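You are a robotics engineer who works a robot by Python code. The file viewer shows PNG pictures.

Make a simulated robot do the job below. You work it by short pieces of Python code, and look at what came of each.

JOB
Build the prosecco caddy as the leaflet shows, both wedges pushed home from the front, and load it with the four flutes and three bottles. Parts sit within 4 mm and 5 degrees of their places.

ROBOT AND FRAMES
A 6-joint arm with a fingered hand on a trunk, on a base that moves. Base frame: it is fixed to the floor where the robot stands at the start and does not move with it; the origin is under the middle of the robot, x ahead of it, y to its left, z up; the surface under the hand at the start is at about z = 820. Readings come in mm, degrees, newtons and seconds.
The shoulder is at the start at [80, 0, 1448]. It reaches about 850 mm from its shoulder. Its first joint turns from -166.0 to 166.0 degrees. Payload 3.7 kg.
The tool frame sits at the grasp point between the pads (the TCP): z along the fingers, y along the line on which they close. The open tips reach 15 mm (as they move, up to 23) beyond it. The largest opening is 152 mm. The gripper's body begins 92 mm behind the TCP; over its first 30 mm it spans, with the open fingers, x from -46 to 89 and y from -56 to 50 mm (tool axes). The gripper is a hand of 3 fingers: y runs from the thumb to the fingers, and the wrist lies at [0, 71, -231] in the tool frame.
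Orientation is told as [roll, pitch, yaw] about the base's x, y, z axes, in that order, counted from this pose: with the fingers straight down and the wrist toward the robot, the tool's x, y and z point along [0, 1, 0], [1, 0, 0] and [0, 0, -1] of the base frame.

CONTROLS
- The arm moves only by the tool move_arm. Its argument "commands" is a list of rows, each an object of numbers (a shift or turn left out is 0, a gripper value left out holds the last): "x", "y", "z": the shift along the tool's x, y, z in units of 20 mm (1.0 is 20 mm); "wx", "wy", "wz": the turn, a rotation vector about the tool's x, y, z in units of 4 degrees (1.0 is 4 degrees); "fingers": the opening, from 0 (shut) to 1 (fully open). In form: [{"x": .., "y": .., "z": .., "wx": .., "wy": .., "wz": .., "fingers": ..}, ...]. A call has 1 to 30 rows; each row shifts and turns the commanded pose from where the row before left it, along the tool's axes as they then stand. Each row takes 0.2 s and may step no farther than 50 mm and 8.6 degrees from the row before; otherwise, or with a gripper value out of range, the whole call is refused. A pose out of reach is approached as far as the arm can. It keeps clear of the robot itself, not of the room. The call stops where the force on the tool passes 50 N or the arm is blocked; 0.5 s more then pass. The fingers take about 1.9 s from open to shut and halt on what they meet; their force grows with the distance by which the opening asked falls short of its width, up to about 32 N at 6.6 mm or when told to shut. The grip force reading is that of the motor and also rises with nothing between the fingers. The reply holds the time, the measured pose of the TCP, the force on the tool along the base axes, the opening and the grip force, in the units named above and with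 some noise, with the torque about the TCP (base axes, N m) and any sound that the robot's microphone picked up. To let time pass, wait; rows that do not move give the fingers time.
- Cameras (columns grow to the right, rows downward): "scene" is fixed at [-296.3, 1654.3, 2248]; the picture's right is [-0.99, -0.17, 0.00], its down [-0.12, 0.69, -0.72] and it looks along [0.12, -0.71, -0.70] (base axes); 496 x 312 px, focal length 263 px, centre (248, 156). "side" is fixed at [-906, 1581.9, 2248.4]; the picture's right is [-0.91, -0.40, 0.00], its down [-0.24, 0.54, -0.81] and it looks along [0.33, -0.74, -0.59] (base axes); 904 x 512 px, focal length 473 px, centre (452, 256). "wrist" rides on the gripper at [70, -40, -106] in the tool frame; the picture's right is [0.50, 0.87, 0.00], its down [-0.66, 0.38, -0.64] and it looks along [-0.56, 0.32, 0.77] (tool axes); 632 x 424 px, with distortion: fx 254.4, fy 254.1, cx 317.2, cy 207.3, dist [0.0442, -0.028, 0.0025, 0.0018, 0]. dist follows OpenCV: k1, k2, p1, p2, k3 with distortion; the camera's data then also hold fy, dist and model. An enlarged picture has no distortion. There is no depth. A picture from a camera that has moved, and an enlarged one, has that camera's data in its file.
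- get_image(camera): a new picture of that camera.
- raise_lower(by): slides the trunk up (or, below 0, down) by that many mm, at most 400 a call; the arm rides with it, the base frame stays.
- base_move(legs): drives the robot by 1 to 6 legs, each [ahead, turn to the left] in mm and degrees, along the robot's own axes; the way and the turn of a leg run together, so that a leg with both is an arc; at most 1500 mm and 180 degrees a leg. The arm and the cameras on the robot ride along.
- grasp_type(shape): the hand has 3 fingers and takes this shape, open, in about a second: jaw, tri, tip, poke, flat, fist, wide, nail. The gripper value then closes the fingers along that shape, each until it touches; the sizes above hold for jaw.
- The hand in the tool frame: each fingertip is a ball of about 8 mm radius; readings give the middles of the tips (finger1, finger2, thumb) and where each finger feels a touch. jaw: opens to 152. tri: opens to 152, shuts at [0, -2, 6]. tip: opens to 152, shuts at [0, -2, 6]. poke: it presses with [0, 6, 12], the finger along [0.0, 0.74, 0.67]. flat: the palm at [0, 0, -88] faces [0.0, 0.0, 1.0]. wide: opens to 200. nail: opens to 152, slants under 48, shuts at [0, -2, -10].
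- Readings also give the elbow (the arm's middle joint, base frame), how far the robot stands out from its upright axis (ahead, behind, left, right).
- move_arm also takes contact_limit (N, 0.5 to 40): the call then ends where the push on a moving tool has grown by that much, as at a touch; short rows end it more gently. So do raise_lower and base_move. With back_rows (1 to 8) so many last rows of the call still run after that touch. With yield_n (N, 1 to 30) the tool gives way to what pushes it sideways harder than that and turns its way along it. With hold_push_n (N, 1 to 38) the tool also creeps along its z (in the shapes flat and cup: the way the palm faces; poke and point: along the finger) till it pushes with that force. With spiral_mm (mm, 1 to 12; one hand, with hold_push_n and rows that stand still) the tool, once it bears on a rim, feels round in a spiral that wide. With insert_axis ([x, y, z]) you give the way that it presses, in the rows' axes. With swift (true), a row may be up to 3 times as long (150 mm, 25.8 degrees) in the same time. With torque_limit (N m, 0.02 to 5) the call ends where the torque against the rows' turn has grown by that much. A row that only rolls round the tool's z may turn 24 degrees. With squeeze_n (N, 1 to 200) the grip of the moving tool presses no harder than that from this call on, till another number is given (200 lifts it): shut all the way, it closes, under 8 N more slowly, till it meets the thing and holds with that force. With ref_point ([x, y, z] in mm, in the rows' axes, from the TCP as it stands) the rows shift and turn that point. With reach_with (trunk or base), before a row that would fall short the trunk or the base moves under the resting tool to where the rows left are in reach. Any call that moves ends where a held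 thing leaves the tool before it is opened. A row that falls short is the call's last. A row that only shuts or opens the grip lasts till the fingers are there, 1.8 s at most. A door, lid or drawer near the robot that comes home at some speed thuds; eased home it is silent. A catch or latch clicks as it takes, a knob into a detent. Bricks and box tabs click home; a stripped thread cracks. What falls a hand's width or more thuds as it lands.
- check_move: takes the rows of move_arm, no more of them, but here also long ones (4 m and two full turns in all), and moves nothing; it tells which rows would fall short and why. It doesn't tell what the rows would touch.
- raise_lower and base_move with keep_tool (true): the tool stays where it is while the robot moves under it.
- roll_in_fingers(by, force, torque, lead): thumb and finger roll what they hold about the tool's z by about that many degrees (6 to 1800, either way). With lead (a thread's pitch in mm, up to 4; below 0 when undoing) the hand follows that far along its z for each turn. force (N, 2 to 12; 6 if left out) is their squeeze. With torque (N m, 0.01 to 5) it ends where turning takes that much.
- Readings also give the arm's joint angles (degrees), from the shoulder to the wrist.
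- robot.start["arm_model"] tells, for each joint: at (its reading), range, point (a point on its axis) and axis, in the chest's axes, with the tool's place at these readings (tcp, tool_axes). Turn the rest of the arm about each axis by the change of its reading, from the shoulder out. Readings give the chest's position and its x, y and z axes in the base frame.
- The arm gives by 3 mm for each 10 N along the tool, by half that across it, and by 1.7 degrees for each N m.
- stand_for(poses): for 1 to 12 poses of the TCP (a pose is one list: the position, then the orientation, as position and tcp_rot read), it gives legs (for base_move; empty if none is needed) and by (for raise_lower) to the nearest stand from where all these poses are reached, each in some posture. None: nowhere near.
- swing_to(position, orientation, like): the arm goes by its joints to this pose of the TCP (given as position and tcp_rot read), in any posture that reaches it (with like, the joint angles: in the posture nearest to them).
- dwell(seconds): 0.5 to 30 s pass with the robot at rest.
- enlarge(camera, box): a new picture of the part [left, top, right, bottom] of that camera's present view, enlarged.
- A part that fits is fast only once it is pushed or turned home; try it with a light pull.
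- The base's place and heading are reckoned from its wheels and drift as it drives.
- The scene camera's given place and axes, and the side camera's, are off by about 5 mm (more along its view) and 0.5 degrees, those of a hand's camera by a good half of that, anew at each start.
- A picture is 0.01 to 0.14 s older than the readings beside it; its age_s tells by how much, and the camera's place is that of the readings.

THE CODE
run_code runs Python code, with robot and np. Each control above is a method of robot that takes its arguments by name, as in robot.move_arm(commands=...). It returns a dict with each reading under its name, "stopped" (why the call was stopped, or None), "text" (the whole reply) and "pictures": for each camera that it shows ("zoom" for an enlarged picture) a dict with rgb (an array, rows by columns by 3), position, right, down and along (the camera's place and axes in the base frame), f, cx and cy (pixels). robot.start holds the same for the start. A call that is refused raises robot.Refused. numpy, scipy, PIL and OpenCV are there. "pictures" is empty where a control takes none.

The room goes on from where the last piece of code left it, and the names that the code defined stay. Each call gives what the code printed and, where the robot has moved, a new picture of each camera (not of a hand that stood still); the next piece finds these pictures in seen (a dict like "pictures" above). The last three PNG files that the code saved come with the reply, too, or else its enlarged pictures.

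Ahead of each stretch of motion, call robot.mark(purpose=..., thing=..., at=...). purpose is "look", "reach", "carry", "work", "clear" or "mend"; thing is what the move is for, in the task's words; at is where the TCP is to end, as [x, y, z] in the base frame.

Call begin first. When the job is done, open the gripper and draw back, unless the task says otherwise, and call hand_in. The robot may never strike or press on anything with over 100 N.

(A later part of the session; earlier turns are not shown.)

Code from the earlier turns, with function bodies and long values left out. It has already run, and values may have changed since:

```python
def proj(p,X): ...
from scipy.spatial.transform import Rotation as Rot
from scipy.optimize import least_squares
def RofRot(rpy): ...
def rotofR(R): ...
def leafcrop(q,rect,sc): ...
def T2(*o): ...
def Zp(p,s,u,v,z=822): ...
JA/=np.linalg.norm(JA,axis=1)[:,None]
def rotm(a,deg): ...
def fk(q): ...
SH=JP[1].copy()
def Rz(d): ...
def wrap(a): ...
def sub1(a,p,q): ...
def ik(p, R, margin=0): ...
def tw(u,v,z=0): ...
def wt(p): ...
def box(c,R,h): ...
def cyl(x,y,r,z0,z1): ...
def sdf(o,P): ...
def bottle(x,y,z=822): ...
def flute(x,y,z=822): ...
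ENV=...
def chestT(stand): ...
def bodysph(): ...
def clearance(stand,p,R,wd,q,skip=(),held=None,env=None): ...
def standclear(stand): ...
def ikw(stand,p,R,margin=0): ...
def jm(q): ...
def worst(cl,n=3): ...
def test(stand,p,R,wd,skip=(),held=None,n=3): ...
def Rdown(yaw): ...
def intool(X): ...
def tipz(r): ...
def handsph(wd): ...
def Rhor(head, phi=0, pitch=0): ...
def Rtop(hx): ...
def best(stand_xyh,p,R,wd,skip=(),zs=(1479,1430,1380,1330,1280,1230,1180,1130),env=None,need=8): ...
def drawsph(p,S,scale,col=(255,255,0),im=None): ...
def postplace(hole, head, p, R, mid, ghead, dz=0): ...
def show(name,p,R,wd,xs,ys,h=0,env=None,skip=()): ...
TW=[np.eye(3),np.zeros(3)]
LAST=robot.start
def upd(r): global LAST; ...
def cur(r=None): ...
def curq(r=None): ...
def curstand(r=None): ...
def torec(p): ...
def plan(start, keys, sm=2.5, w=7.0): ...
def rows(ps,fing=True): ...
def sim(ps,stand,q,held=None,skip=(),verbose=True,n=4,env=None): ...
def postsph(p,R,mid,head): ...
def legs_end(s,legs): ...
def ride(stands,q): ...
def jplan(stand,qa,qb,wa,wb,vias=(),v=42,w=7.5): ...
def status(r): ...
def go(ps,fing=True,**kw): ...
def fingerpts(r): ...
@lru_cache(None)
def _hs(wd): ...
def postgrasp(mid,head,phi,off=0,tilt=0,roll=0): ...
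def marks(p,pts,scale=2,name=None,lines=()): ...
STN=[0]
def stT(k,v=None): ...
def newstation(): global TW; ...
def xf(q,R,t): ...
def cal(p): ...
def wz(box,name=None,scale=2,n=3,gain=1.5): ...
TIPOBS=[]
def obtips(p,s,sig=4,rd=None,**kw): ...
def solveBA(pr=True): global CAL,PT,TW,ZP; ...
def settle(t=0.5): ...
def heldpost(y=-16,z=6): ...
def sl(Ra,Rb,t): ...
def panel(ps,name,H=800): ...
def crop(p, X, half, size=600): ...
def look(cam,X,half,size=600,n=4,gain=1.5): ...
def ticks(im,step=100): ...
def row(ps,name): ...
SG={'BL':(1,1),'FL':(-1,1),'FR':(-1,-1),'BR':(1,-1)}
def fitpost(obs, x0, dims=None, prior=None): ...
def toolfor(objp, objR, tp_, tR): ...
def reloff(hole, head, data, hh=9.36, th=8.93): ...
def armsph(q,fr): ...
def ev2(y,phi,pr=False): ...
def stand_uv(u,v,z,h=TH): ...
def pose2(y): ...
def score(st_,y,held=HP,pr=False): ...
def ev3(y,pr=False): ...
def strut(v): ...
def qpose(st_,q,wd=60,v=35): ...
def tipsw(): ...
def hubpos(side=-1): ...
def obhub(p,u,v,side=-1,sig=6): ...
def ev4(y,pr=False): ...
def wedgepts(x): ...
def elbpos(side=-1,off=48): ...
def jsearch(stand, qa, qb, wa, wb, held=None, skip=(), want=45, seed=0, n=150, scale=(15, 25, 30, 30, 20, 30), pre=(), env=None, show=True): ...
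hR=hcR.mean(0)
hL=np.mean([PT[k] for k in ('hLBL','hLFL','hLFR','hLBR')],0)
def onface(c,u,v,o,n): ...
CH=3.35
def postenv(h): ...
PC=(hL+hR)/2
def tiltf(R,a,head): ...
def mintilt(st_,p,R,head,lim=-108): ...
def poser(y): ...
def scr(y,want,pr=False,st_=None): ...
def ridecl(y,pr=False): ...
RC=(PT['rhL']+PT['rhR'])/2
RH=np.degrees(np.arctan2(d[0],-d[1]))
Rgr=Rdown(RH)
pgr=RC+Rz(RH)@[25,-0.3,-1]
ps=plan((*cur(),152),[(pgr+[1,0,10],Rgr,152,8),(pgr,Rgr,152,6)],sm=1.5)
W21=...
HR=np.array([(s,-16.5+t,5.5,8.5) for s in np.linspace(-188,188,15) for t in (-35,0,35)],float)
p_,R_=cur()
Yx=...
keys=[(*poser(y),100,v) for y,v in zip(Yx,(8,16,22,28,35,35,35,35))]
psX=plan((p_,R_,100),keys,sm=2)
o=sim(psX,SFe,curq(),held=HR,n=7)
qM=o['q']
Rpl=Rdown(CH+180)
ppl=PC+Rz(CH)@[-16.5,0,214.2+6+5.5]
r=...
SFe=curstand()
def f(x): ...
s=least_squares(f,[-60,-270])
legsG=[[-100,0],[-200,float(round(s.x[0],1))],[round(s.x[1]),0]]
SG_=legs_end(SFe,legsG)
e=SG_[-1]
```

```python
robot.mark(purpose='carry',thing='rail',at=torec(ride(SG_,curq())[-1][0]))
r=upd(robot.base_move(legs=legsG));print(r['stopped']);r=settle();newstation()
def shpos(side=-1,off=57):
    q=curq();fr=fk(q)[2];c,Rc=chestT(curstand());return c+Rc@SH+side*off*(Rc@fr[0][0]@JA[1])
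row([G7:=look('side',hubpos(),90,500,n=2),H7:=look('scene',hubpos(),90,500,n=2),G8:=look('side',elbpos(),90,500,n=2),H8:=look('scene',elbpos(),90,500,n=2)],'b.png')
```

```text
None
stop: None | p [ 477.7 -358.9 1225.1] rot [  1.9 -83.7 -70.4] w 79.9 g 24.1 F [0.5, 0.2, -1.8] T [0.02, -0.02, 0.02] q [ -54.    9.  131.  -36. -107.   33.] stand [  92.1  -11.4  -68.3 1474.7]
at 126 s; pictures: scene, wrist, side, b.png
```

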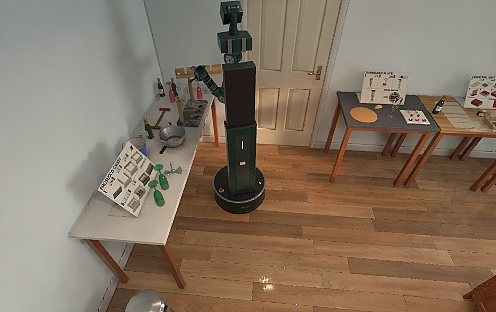

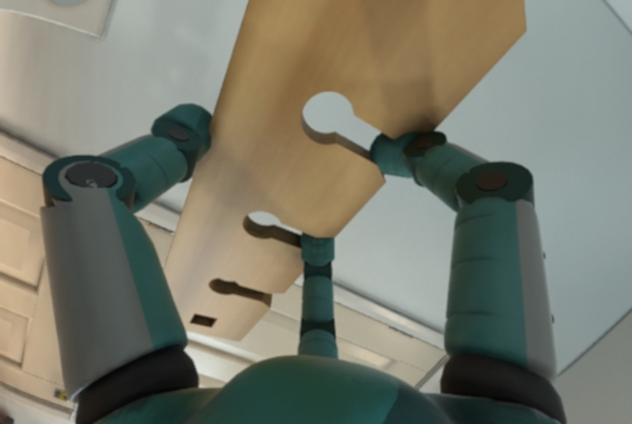

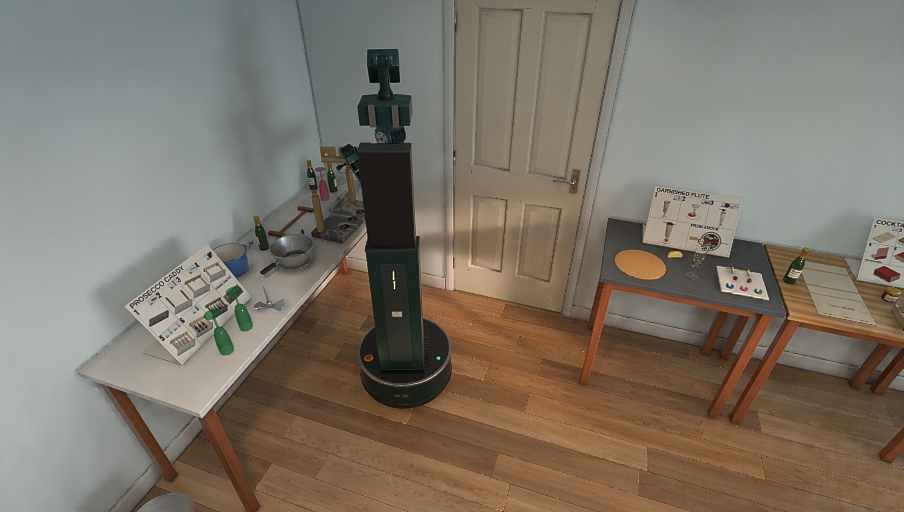

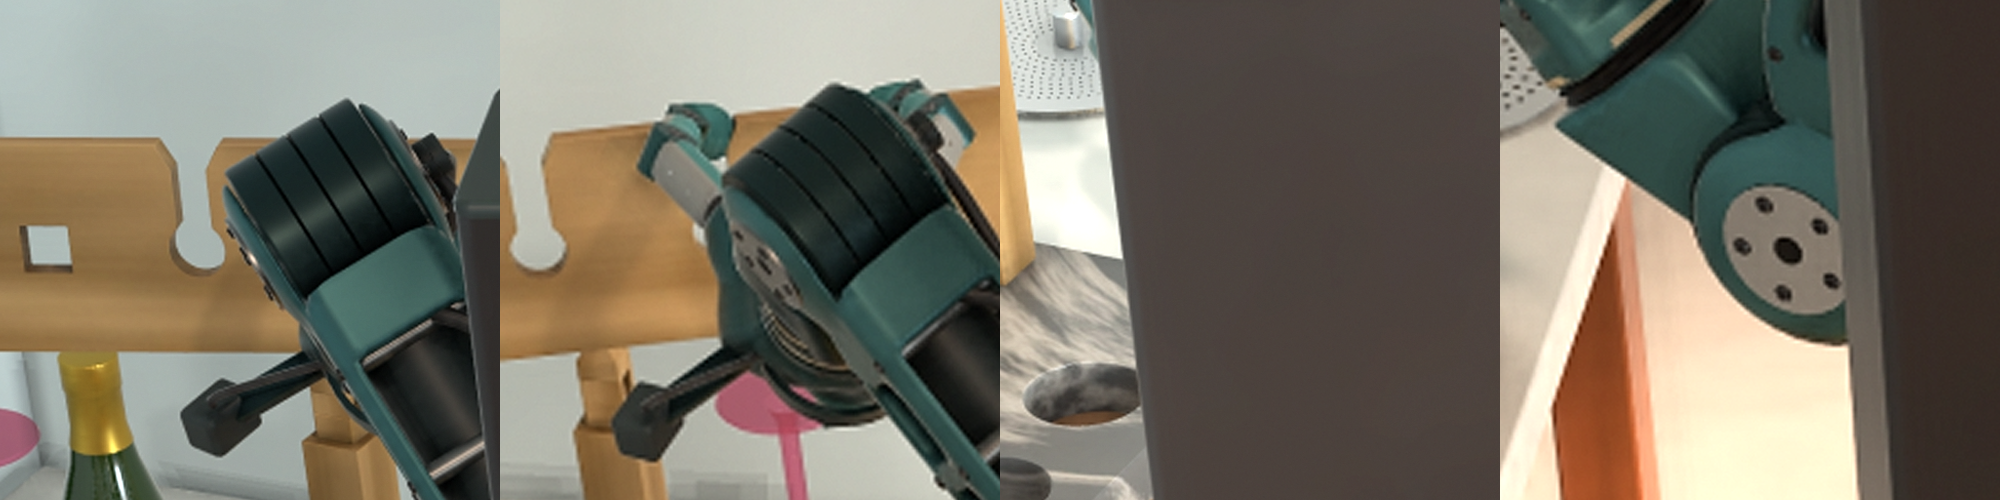

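```python
obhub(G7,254,262,sig=5);obhub(H7,265,262,sig=4)
X=TW[0].T@(elbpos()-TW[1]);TIPOBS.append((X,STN[0],H8,288,251,12))
solveBA(False);S4=curstand();print(np.round(S4,1))
_cl0=clearance
def clearance(stand,p,R,wd,q,skip=(),held=None,env=None):
    out=_cl0(stand,p,R,wd,q,skip,held,env)
    if held is not None:
        c,Rc=chestT(stand);As=armsph(q,fk(q)[2]);Pa=As[:,:3]@Rc.T+c;Ph=held[:,:3]@R.T+p
        out[('self','held')]=(np.linalg.norm(Pa[:,None]-Ph[None],axis=2)-As[:,3][:,None]-held[:,3][None]).min()
    return out
ph=ppl+[0,0,38+24];qB=[q for q in ikw(S4,ph,Rpl) if abs(q[0])<100][0];print(qB)
ES={k:ENV[k] for k in ('postL','postR','wall','wallR','pink1','pink2','botC','botA')}
V=jsearch(S4,curq(),qB,100,100,held=HR,n=250,env=ES,want=40)
ps=plan((*cur(),100),jplan(S4,curq(),qB,100,100,vias=V,v=35),sm=3,w=6);o=sim(ps,S4,curq(),held=HR,n=6);print(np.round([p for p,_,_ in ps][::3]).tolist())
```

```text
cost 43.4 489 {'plate': np.float64(852.5737846422832), 'table': np.float64(821.7514807668388), 'rail': np.float64(852.5033226252547)} 
 {'side': array([-2.25, -2.84, -2.63, -0.29,  0.24,  0.02]), 'scene': array([ 0.69, -2.22, -8.7 , -0.06, -0.1 , -0.15]), 'wrist': array([-1.22,  0.95,  0.89, -0.12, -0.06, -0.17])} 
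 {0: array([0., 0., 0.]), 1: array([10.05, -4.59,  0.28]), 2: array([ 2.73, -0.11,  0.01]), 3: array([18.87,  7.18,  0.47]), 4: array([20.38,  9.36,  0.49]), 5: array([-10.35, -18.  ,   1.13]), 6: array([-6.59, -7.28,  0.9 ]), 7: array([-26.13, -21.82,   3.9 ])}
[  78.2  -20.2  -65.3 1474.7]
[-42.27  34.7   99.3   16.71 -96.76 161.24]
  cost 256 [[-57.0, 20.0, 122.0, -18.0, -109.0, 81.0], [-36.0, 42.0, 118.0, 2.0, -100.0, 173.0]]
  rows 28 max step 6 jm 8 min|q5| 97 q0 [ -54.    9.  131.  -36. -107.   34.] q1 [-42.  35.  99.  17. -97. 161.]
   [('postL/held', 23, 28), ('postR/held', 23, 28), ('column/arm', 69, 0), ('self/held', 104, 16), ('postR/fing', 106, 26), ('postL/fing', 109, 28)]
[[481.0, -347.0, 1225.0], [489.0, -346.0, 1224.0], [498.0, -347.0, 1222.0], [503.0, -350.0, 1220.0], [510.0, -351.0, 1216.0], [518.0, -348.0, 1212.0], [532.0, -342.0, 1208.0], [550.0, -329.0, 1204.0], [573.0, -303.0, 1189.0], [583.0, -262.0, 1144.0]]
at 126 s; pictures: none, as the robot has not moved
```

```python
import inspect
print(cur(),curstand(),curq())
print(len(ps))
```

```text
(array([ 481.45, -347.02, 1225.1 ]), array([[ 0.91,  0.04,  0.41],
       [ 0.41, -0.1 , -0.9 ],
       [ 0.  ,  0.99, -0.11]])) (np.float64(78.17015309721218), np.float64(-20.220642007699045), np.float64(-65.27812588335365), np.float64(1474.7)) [ -54.4    9.   131.   -36.  -107.2   33.4]
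29
at 126 s; pictures: none, as the robot has not moved
```

```python
r_=sim(ps,curstand(),curq(),held=HR)
robot.mark(purpose='carry',thing='rail',at=torec(ph))
go(ps,fing=False); settle()
print(LAST['touch'],LAST['fingertips'])
```

```text
rows 28 max step 6 jm 8 min|q5| 97 q0 [ -54.    9.  131.  -36. -107.   34.] q1 [-42.  35.  99.  17. -97. 161.]
   [('postL/held', 23, 28), ('postR/held', 23, 28), ('column/arm', 69, 0), ('self/held', 104, 16)]
stop: None | p [ 585.4 -259.7 1139.5] rot [  -0.1    0.1 -176.6] w 80.3 g 24.1 F [0.0, -0.1, -1.9] T [0.0, 0.07, -0.01] q [-42.  35.  99.  17. -96. 161.] stand [  78.5  -20.6  -65.3 1474.7]
  err [ 1.9 -0.9 -0.6] [ 0.1 -0.1  0.1]
stop: None | p [ 585.5 -260.  1139.7] rot [  -0.1    0.1 -176.6] w 80.3 g 23.9 F [-0.8, 0.1, -2.0] T [0.0, 0.08, -0.01] q [-42.  35.  99.  17. -96. 161.] stand [  78.6  -20.6  -65.3 1474.7]
[[35.9, 18.4, 2.8], [-35.3, 17.5, 2.9], [0.2, -58.9, 4.0]] [[33.1, 19.9, 5.8], [-32.8, 19.6, 5.6], [0.6, -63.8, 6.2]]
at 133 s; pictures: scene, wrist, side
```

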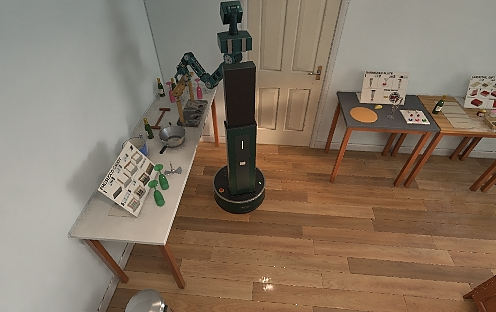

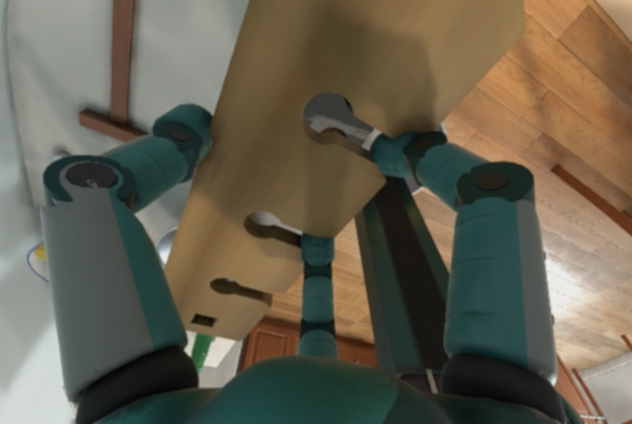

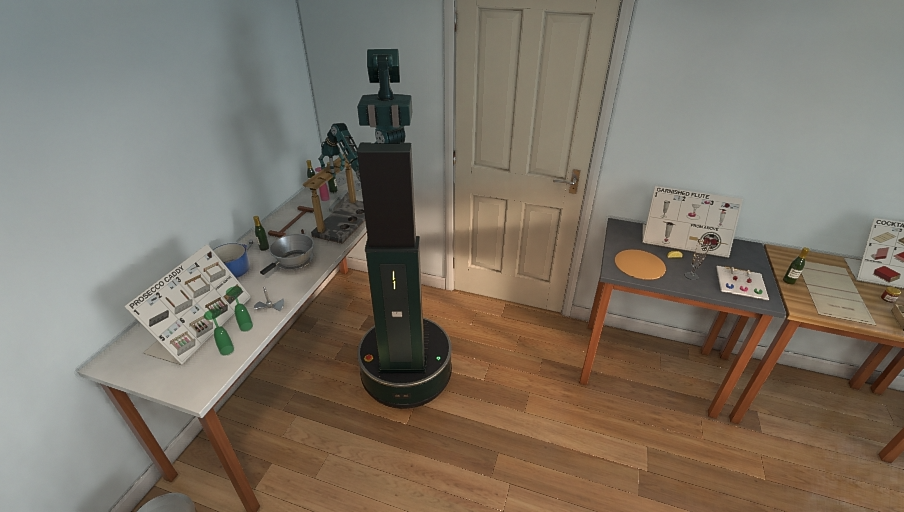

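```python
C=PC+[0,0,260]
a=look('side',C,230,900,n=6);b=look('scene',C,230,900,n=6)
row([a,b],'a.png')
w1=wz([0,0,632,424],'w.png',scale=2)
print(a['f'],b['f'],w1['rgb'].shape)
```

```text
4929.208721578145 4422.846879834473 (421, 632, 3)
at 133 s; pictures: a.png, w.png
```

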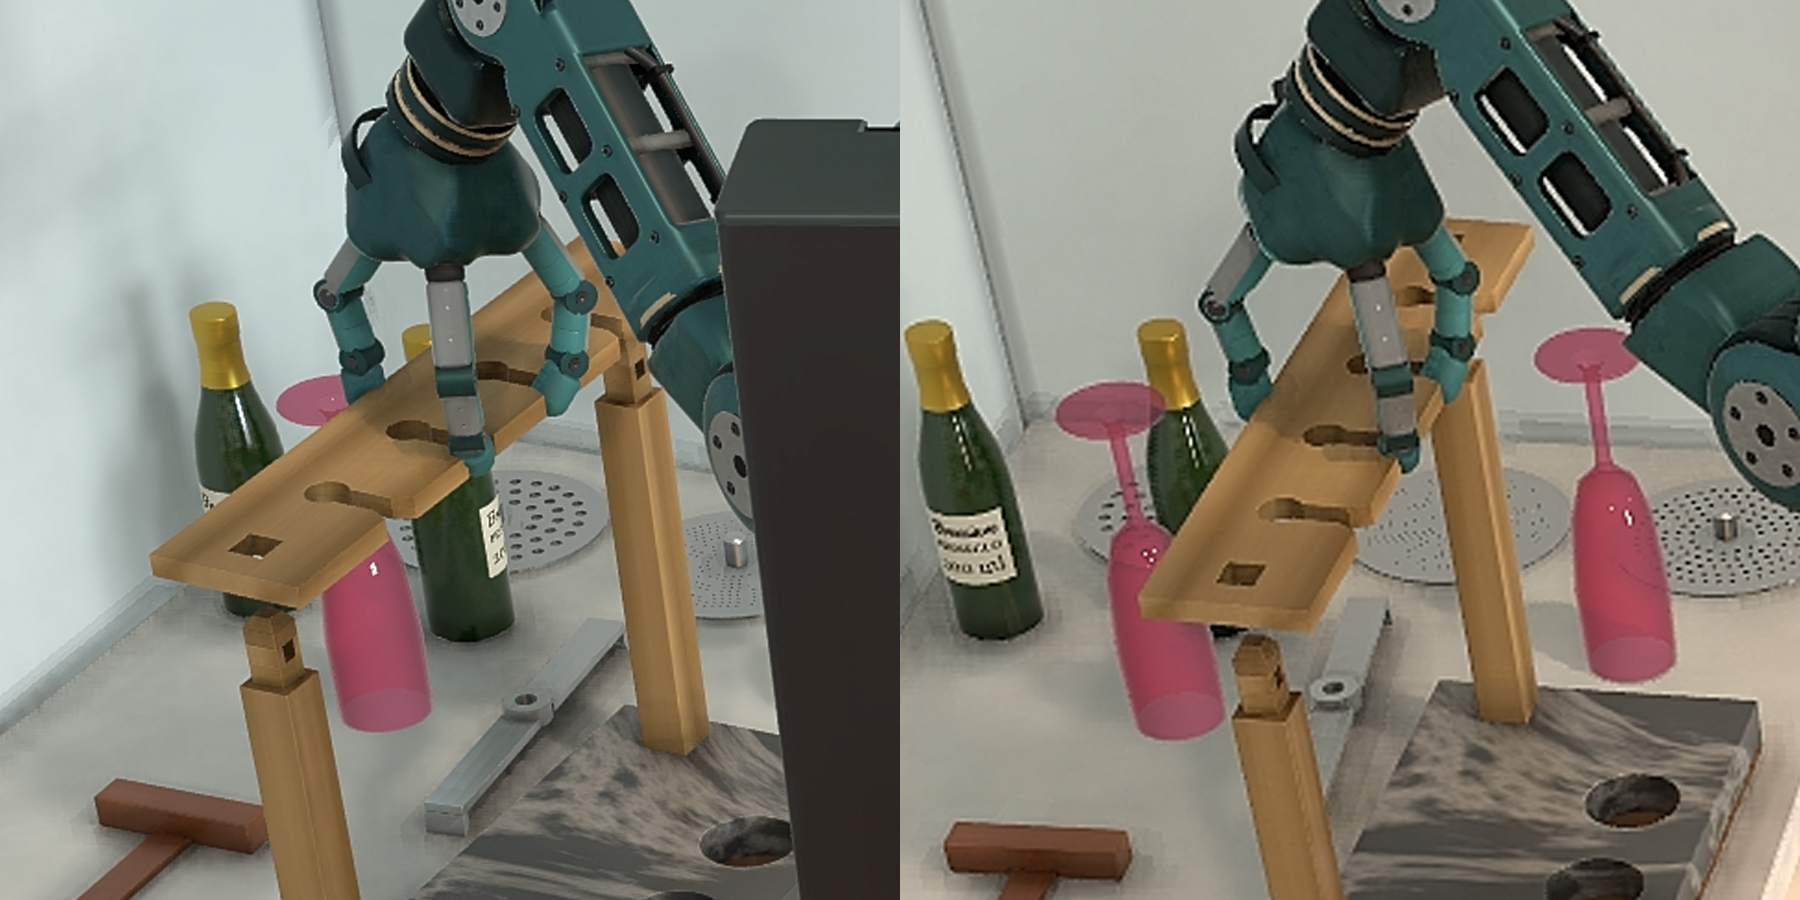

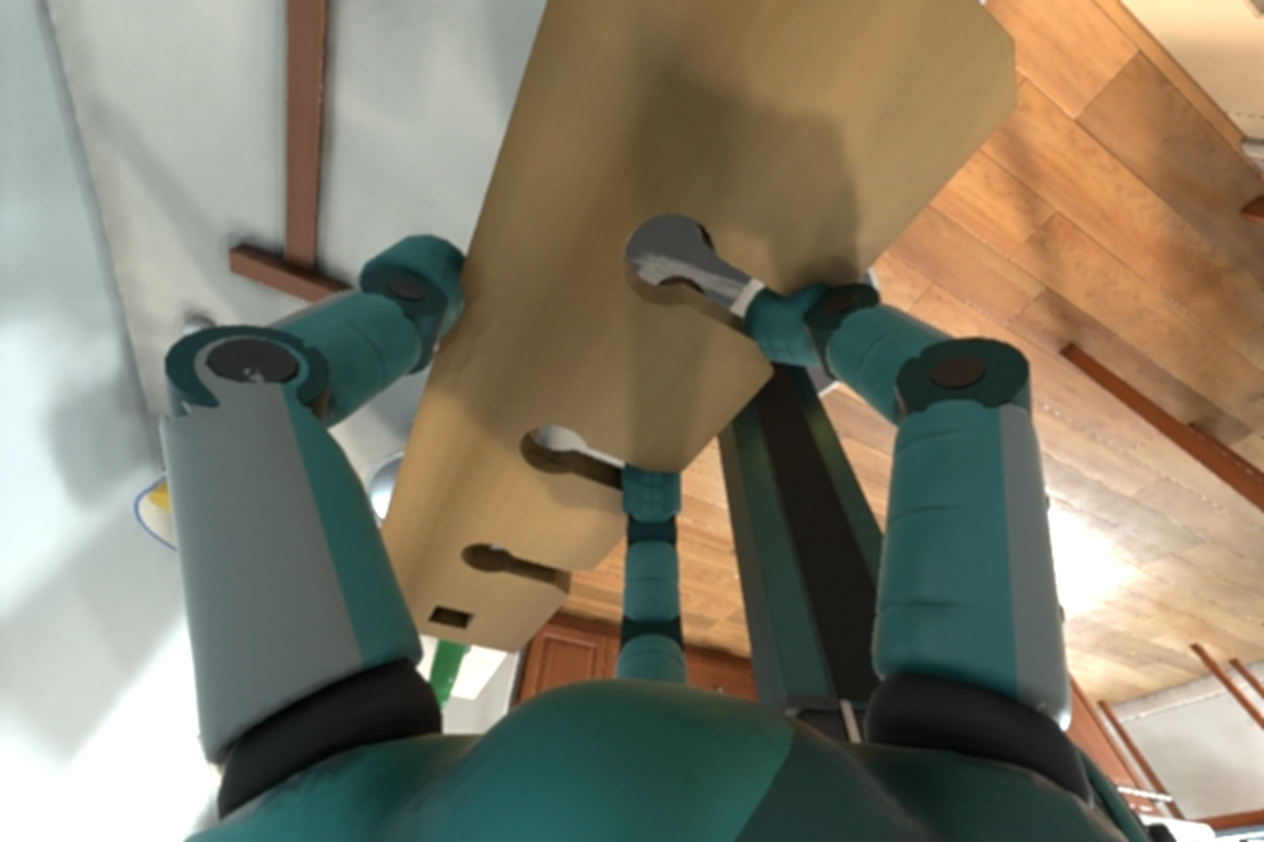

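```python
CL=hL+[0,0,255];CR=hR+[0,0,255]
aL=look('side',CL,70,900,n=8);bL=look('scene',CL,70,900,n=8)
aR=look('side',CR,70,900,n=8);bR=look('scene',CR,70,900,n=8)
row([aL,bL],'a.png');row([aR,bR],'b.png')
print(SG)
```

```text
{'BL': (1, 1), 'FL': (-1, 1), 'FR': (-1, -1), 'BR': (1, -1)}
at 133 s; pictures: a.png, b.png
```

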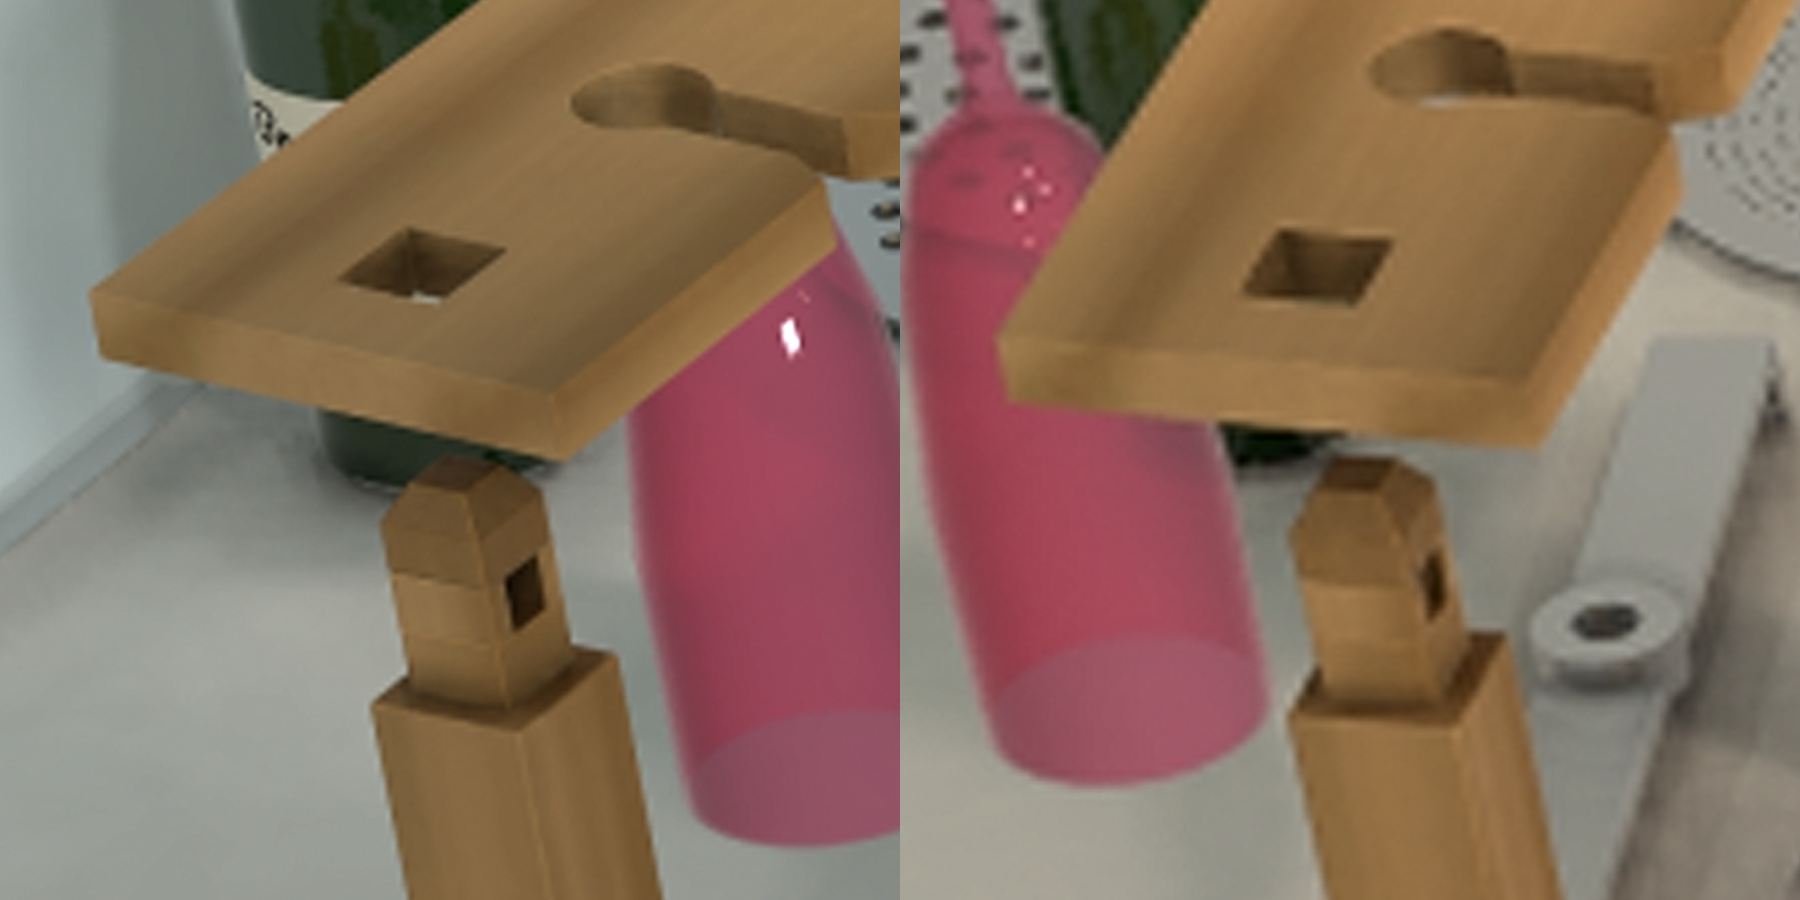

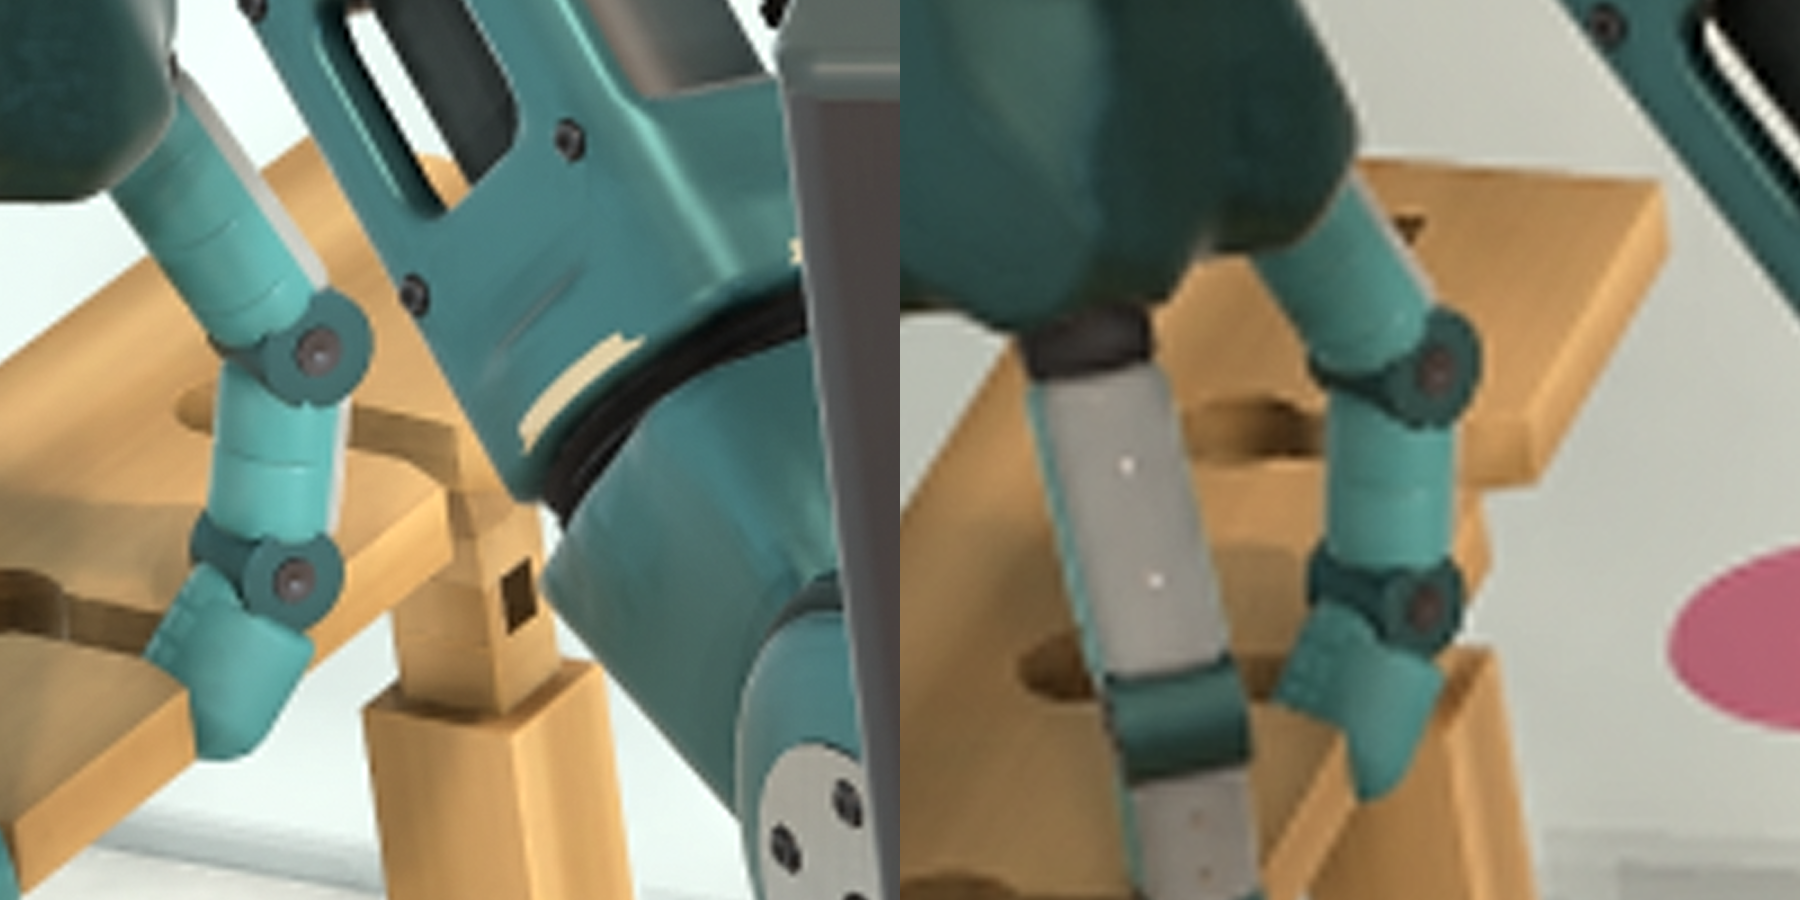

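```python
def railmodel(x,L=194.5,Wd=41.5,T=12,hh=9.4,hy=167.8,mw=12):
    R=Rz(x[5])@Rot.from_rotvec(np.radians([x[3],x[4],0])).as_matrix();d={}
    for c,(sx,sy) in SG.items():
        d['t'+c]=(sx*Wd,sy*L,0);d['b'+c]=(sx*Wd,sy*L,-T)
        d['hL'+c]=(sx*hh,hy+sy*hh,0);d['hR'+c]=(sx*hh,-hy+sy*hh,0)
    for i,y in enumerate((108,36,-36,-108)):
        for s,sy in (('l',1),('r',-1)):
            d[f'm{i+1}{s}t']=(-Wd,y+sy*mw,0);d[f'm{i+1}{s}b']=(-Wd,y+sy*mw,-T)
        d[f'k{i+1}']=(0,y,0)
    return {k:x[:3]+R@np.array(v,float) for k,v in d.items()}
RO=[(aL,dict(tBL=(91,292),bBL=(101,356),tFL=(553,394),bFL=(563,460),m1lt=(823,180),m1lb=(837,243),hLBL=(338,280),hLFL=(442,301),hLFR=(507,250),hLBR=(410,228))),
    (bL,dict(tBL=(98,340),bBL=(108,401),tFL=(628,383),bFL=(638,448),hLBL=(341,293),hLFL=(455,305),hLFR=(495,240),hLBR=(383,229))),
    (aR,dict(m4lt=(443,487),m4lb=(451,553),m3lt=(187,693),m3lb=(196,758))),
    (bR,dict(tFR=(762,183),bFR=(770,243),hRFR=(525,217),m4rt=(629,415),m4rb=(636,483)))]
def fitrail(RO,x0,zp=None,free=True):
    def res(x,pr=False):
        M=railmodel(x[:6],*x[6:]);r=[]
        for p,d in RO:
            c=cal(p)
            for k,uv in d.items():
                e=(proj(c,M[k])-uv)/2.5;r+=list(e)
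                if pr: print(k,np.round(e,1),end=' ')
        r+=list((x[6:]-[194.5,41.5,12,9.4,167.8,12])/[1,.5,.3,.3,.7,1])
        if zp: r.append((x[2]-zp[0])/zp[1])
        return np.array(r)
    s=least_squares(res,np.r_[x0,194.5,41.5,12,9.4,167.8,12],loss='soft_l1');res(s.x,True);print();return s.x
xr=fitrail(RO,[600,-258,1140,0,0,3.35]);print(xr)
M=railmodel(xr[:6],*xr[6:]);HL=np.mean([M['hL'+c] for c in SG],0);HRr=np.mean([M['hR'+c] for c in SG],0);print(HL,HRr)
def fitsq(obs,x0,h=13.5,zp=None):
    def res(x):
        r=[(proj(cal(p),x[:3]+Rz(x[3])@[SG[c][0]*x[4],SG[c][1]*x[4],0])-uv)/2.5 for p,d in obs for c,uv in d.items()]
        r.append([(x[4]-h)/.5]);
        if zp: r.append([(x[2]-zp[0])/zp[1]])
        return np.concatenate(r)
    s=least_squares(res,np.r_[x0,3.35,h],loss='soft_l1');print(np.round(s.fun,1));return s.x
PLo=[(aL,dict(BL=(372,707),FL=(519,731),FR=(615,655))),(bL,dict(BL=(388,714),FL=(553,724),FR=(604,634)))]
PRo=[(aR,dict(BL=(363,708),FL=(510,729),FR=(601,664))),(bR,dict(FL=(543,735),FR=(594,651)))]
TLo=[(aL,dict(BL=(412,486),FL=(466,494),FR=(503,465),BR=(450,455))),(bL,dict(BL=(419,486),FL=(480,490),FR=(500,460),BR=(440,456)))]
print(fitsq(PLo,hL+[0,0,214]));print(fitsq(PRo,hR+[0,0,214]));print(fitsq(TLo,hL+[0,0,252],5))
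print(fitsq(PLo,hL+[0,0,214],zp=(1066.7,.1)));print(fitsq(PRo,hR+[0,0,214],zp=(1066.7,.1)))
```

```text
tBL [-0.5  0. ] bBL [0.5 0.2] tFL [-0.5  0.5] bFL [ 0. -0.] m1lt [1.3 0.4] m1lb [-0.2  0.8] hLBL [-0.1 -0.1] hLFL [-1.1  0.5] hLFR [ 0.4 -0.1] hLBR [-1.2 -0.2] tBL [-0.2 -1.2] bBL [ 1.2 -0.1] tFL [-0.5  0.4] bFL [ 0.2 -0.1] hLBL [ 0.2 -0.1] hLFL [ 1.1 -0.8] hLFR [0.1 0. ] hLBR [-1.2  0.4] m4lt [0.3 0.1] m4lb [0.5 0.9] m3lt [ 0.  -2.2] m3lb [ 0.2 -0.7] tFR [-0.3 -0.6] bFR [0.1 2.2] hRFR [-0.2  1.2] m4rt [-0.7 -0.8] m4rb [ 0.4 -0.8] 
[ 597.08 -259.31 1140.35   -0.38   -1.16    2.53  194.95   41.62   11.17    9.18  167.7    12.43]
[ 589.69  -91.78 1139.23] [ 604.47 -426.85 1141.47]
[ 0.3 -1.5  0.   0.6 -0.2 -0.3 -0.1  0.4  0.2  0.6 -0.1 -0.3 -0.3]
[ 591.08  -91.43 1066.59    3.43   13.36]
[-0.1 -0.6  0.   2.4 -0.   0.4  0.2 -0.6 -0.2 -0.2 -0.2]
[ 610.62 -426.76 1066.55    1.8    13.38]
[ 0.4 -1.3  0.  -0.1 -0.1  0.4 -0.2 -0.   0.1  0.8 -0.   1.   0.  -0.3 -0.2 -0.5 -0.2]
[ 589.44  -90.3  1103.63    2.29    4.88]
[ 0.2 -1.5 -0.   0.6 -0.2 -0.3 -0.   0.3  0.2  0.6 -0.1 -0.3 -0.3 -0. ]
[ 590.98  -91.29 1066.7     3.43   13.36]
[-0.1 -0.6 -0.   2.4 -0.1  0.3  0.3 -0.7 -0.1 -0.2 -0.3 -0. ]
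[ 610.47 -426.53 1066.7     1.8    13.37]
at 133 s; pictures: none, as the robot has not moved
```

```python
p,R=cur();Rt=RofRot(LAST['tcp_rot']);pt=np.array(LAST['position'])
# rail points in tool frame -> extra localisation observations
Mt=railmodel(np.zeros(6),*xr[6:])
for pic,d in RO:
    for k,(u,v) in d.items():
        if k[0]=='h' or k in('tBL','tFL','tFR'):
            m=Mt[k];Xt=np.array([-m[1],-16.5-m[0],-0.3-m[2]]);TIPOBS.append((pt+Rt@Xt,STN[0],pic,u,v,8))
solveBA(False);print(cur(),curstand())
xr=fitrail(RO,xr[:6]);print(xr)
sL=fitsq(PLo,hL+[0,0,214],zp=(1066.7,.3));sR=fitsq(PRo,hR+[0,0,214],zp=(1066.7,.3));print(sL,sR)
RC=(sL[:3]+sR[:3])/2;RH=np.degrees(np.arctan2(sR[0]-sL[0],sL[1]-sR[1]));print(RC,RH)
Ro=Rz(xr[5])@Rot.from_rotvec(np.radians([xr[3],xr[4],0])).as_matrix()
pg,Rg=toolfor(xr[:3],Ro,[RC[0],RC[1],1119],Rz(RH));print(pg,rotofR(Rg))
ps=plan((*cur(),80),[(pg,Rg,80,8)],sm=1.5);sim(ps,curstand(),curq(),held=HR)
```

```text
cost 48.9 517 {'plate': np.float64(852.6771429974992), 'table': np.float64(821.9451594881006), 'rail': np.float64(852.6258284812237)} 
 {'side': array([-1.88, -2.53, -1.78, -0.29,  0.23,  0.06]), 'scene': array([ 0.77, -2.68, -8.06, -0.08, -0.11, -0.11]), 'wrist': array([-1.2 ,  0.94,  0.95, -0.13, -0.05, -0.14])} 
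 {0: array([0., 0., 0.]), 1: array([10.18, -4.8 ,  0.27]), 2: array([ 2.83, -0.33,  0.02]), 3: array([19.29,  6.76,  0.45]), 4: array([20.69,  8.75,  0.47]), 5: array([-10.42, -18.12,   1.15]), 6: array([-6.62, -7.69,  0.9 ]), 7: array([-28.34, -14.31,   3.14])}
(array([ 580.03, -259.25, 1139.7 ]), array([[ 0.05, -1.  ,  0.  ],
       [-1.  , -0.05,  0.  ],
       [-0.  , -0.  , -1.  ]])) (np.float64(76.38453892160803), np.float64(-13.086244217485886), np.float64(-66.03420074509114), np.float64(1474.7))
tBL [-0.5  0. ] bBL [0.5 0.2] tFL [-0.5  0.4] bFL [ 0.  -0.1] m1lt [1.3 0.4] m1lb [-0.2  0.8] hLBL [-0.1 -0.1] hLFL [-1.1  0.5] hLFR [ 0.4 -0.1] hLBR [-1.2 -0.2] tBL [-0.2 -1.1] bBL [ 1.2 -0. ] tFL [-0.5  0.4] bFL [ 0.2 -0.1] hLBL [ 0.2 -0. ] hLFL [ 1.1 -0.7] hLFR [0.1 0.1] hLBR [-1.2  0.4] m4lt [0.4 0.1] m4lb [0.5 0.9] m3lt [ 0.  -2.1] m3lb [ 0.2 -0.7] tFR [-0.3 -0.6] bFR [0.1 2.2] hRFR [-0.3  1.2] m4rt [-0.7 -0.8] m4rb [ 0.4 -0.9] 
[ 596.96 -259.55 1140.31   -0.36   -1.19    2.52  194.95   41.61   11.16    9.18  167.7    12.46]
[ 0.2 -1.5 -0.   0.5 -0.2 -0.3 -0.   0.4  0.2  0.6 -0.1 -0.3 -0.3 -0. ]
[-0.1 -0.6 -0.   2.4 -0.1  0.3  0.3 -0.7 -0.1 -0.2 -0.3 -0.1]
[ 590.99  -91.57 1066.69    3.39   13.36] [ 610.3  -426.59 1066.68    1.77   13.36]
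[ 600.64 -259.08 1066.69] 3.298679493175679
[ 583.7  -259.01 1118.75] [  -0.46   -1.09 -176.58]
  rows 5 max step 1 jm 11 min|q5| 93 q0 [-42.  35.  99.  17. -96. 161.] q1 [-42.  34.  95.  17. -93. 160.]
   [('postR/held', 0, 5), ('postL/held', 2, 5), ('column/arm', 69, 0), ('pink2/held', 102, 5)]
at 133 s; pictures: none, as the robot has not moved
```

```python
robot.mark(purpose='carry',thing='rail',at=torec(pg))
go(ps,fing=False);settle()
CL=hL+[0,0,245];CR=hR+[0,0,245]
aL=look('side',CL,70,900,n=8);bL=look('scene',CL,70,900,n=8)
aR=look('side',CR,70,900,n=8);bR=look('scene',CR,70,900,n=8)
def rlines(x,dims):
    M=railmodel(x,*dims);cs=['BL','FL','FR','BR','BL']
    return [[M[t+c] for c in cs] for t in ('t','b','hL','hR')]
L=rlines([RC[0],RC[1],1119,0,0,RH],xr[6:])
row([marks(aL,{},1,lines=L),marks(bL,{},1,lines=L)],'a.png');row([marks(aR,{},1,lines=L),marks(bR,{},1,lines=L)],'b.png')
```

```text
stop: None | p [ 583.  -259.7 1118.4] rot [  -0.5   -1.3 -176.4] w 80.3 g 24.0 F [0.2, 0.1, -2.1] T [0.02, 0.05, 0.01] q [-42.  34.  95.  17. -94. 160.] stand [  76.7  -13.2  -66.  1474.7]
  err [-0.7 -0.7 -0.4] [0.  0.2 0.2]
stop: None | p [ 582.8 -259.7 1118.5] rot [  -0.5   -1.3 -176.4] w 80.3 g 23.7 F [0.5, -0.2, -3.1] T [-0.02, 0.02, -0.03] q [-42.  34.  95.  17. -94. 160.] stand [  76.5  -13.2  -66.  1474.7]
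at 135 s; pictures: scene, wrist, side, a.png, b.png
```

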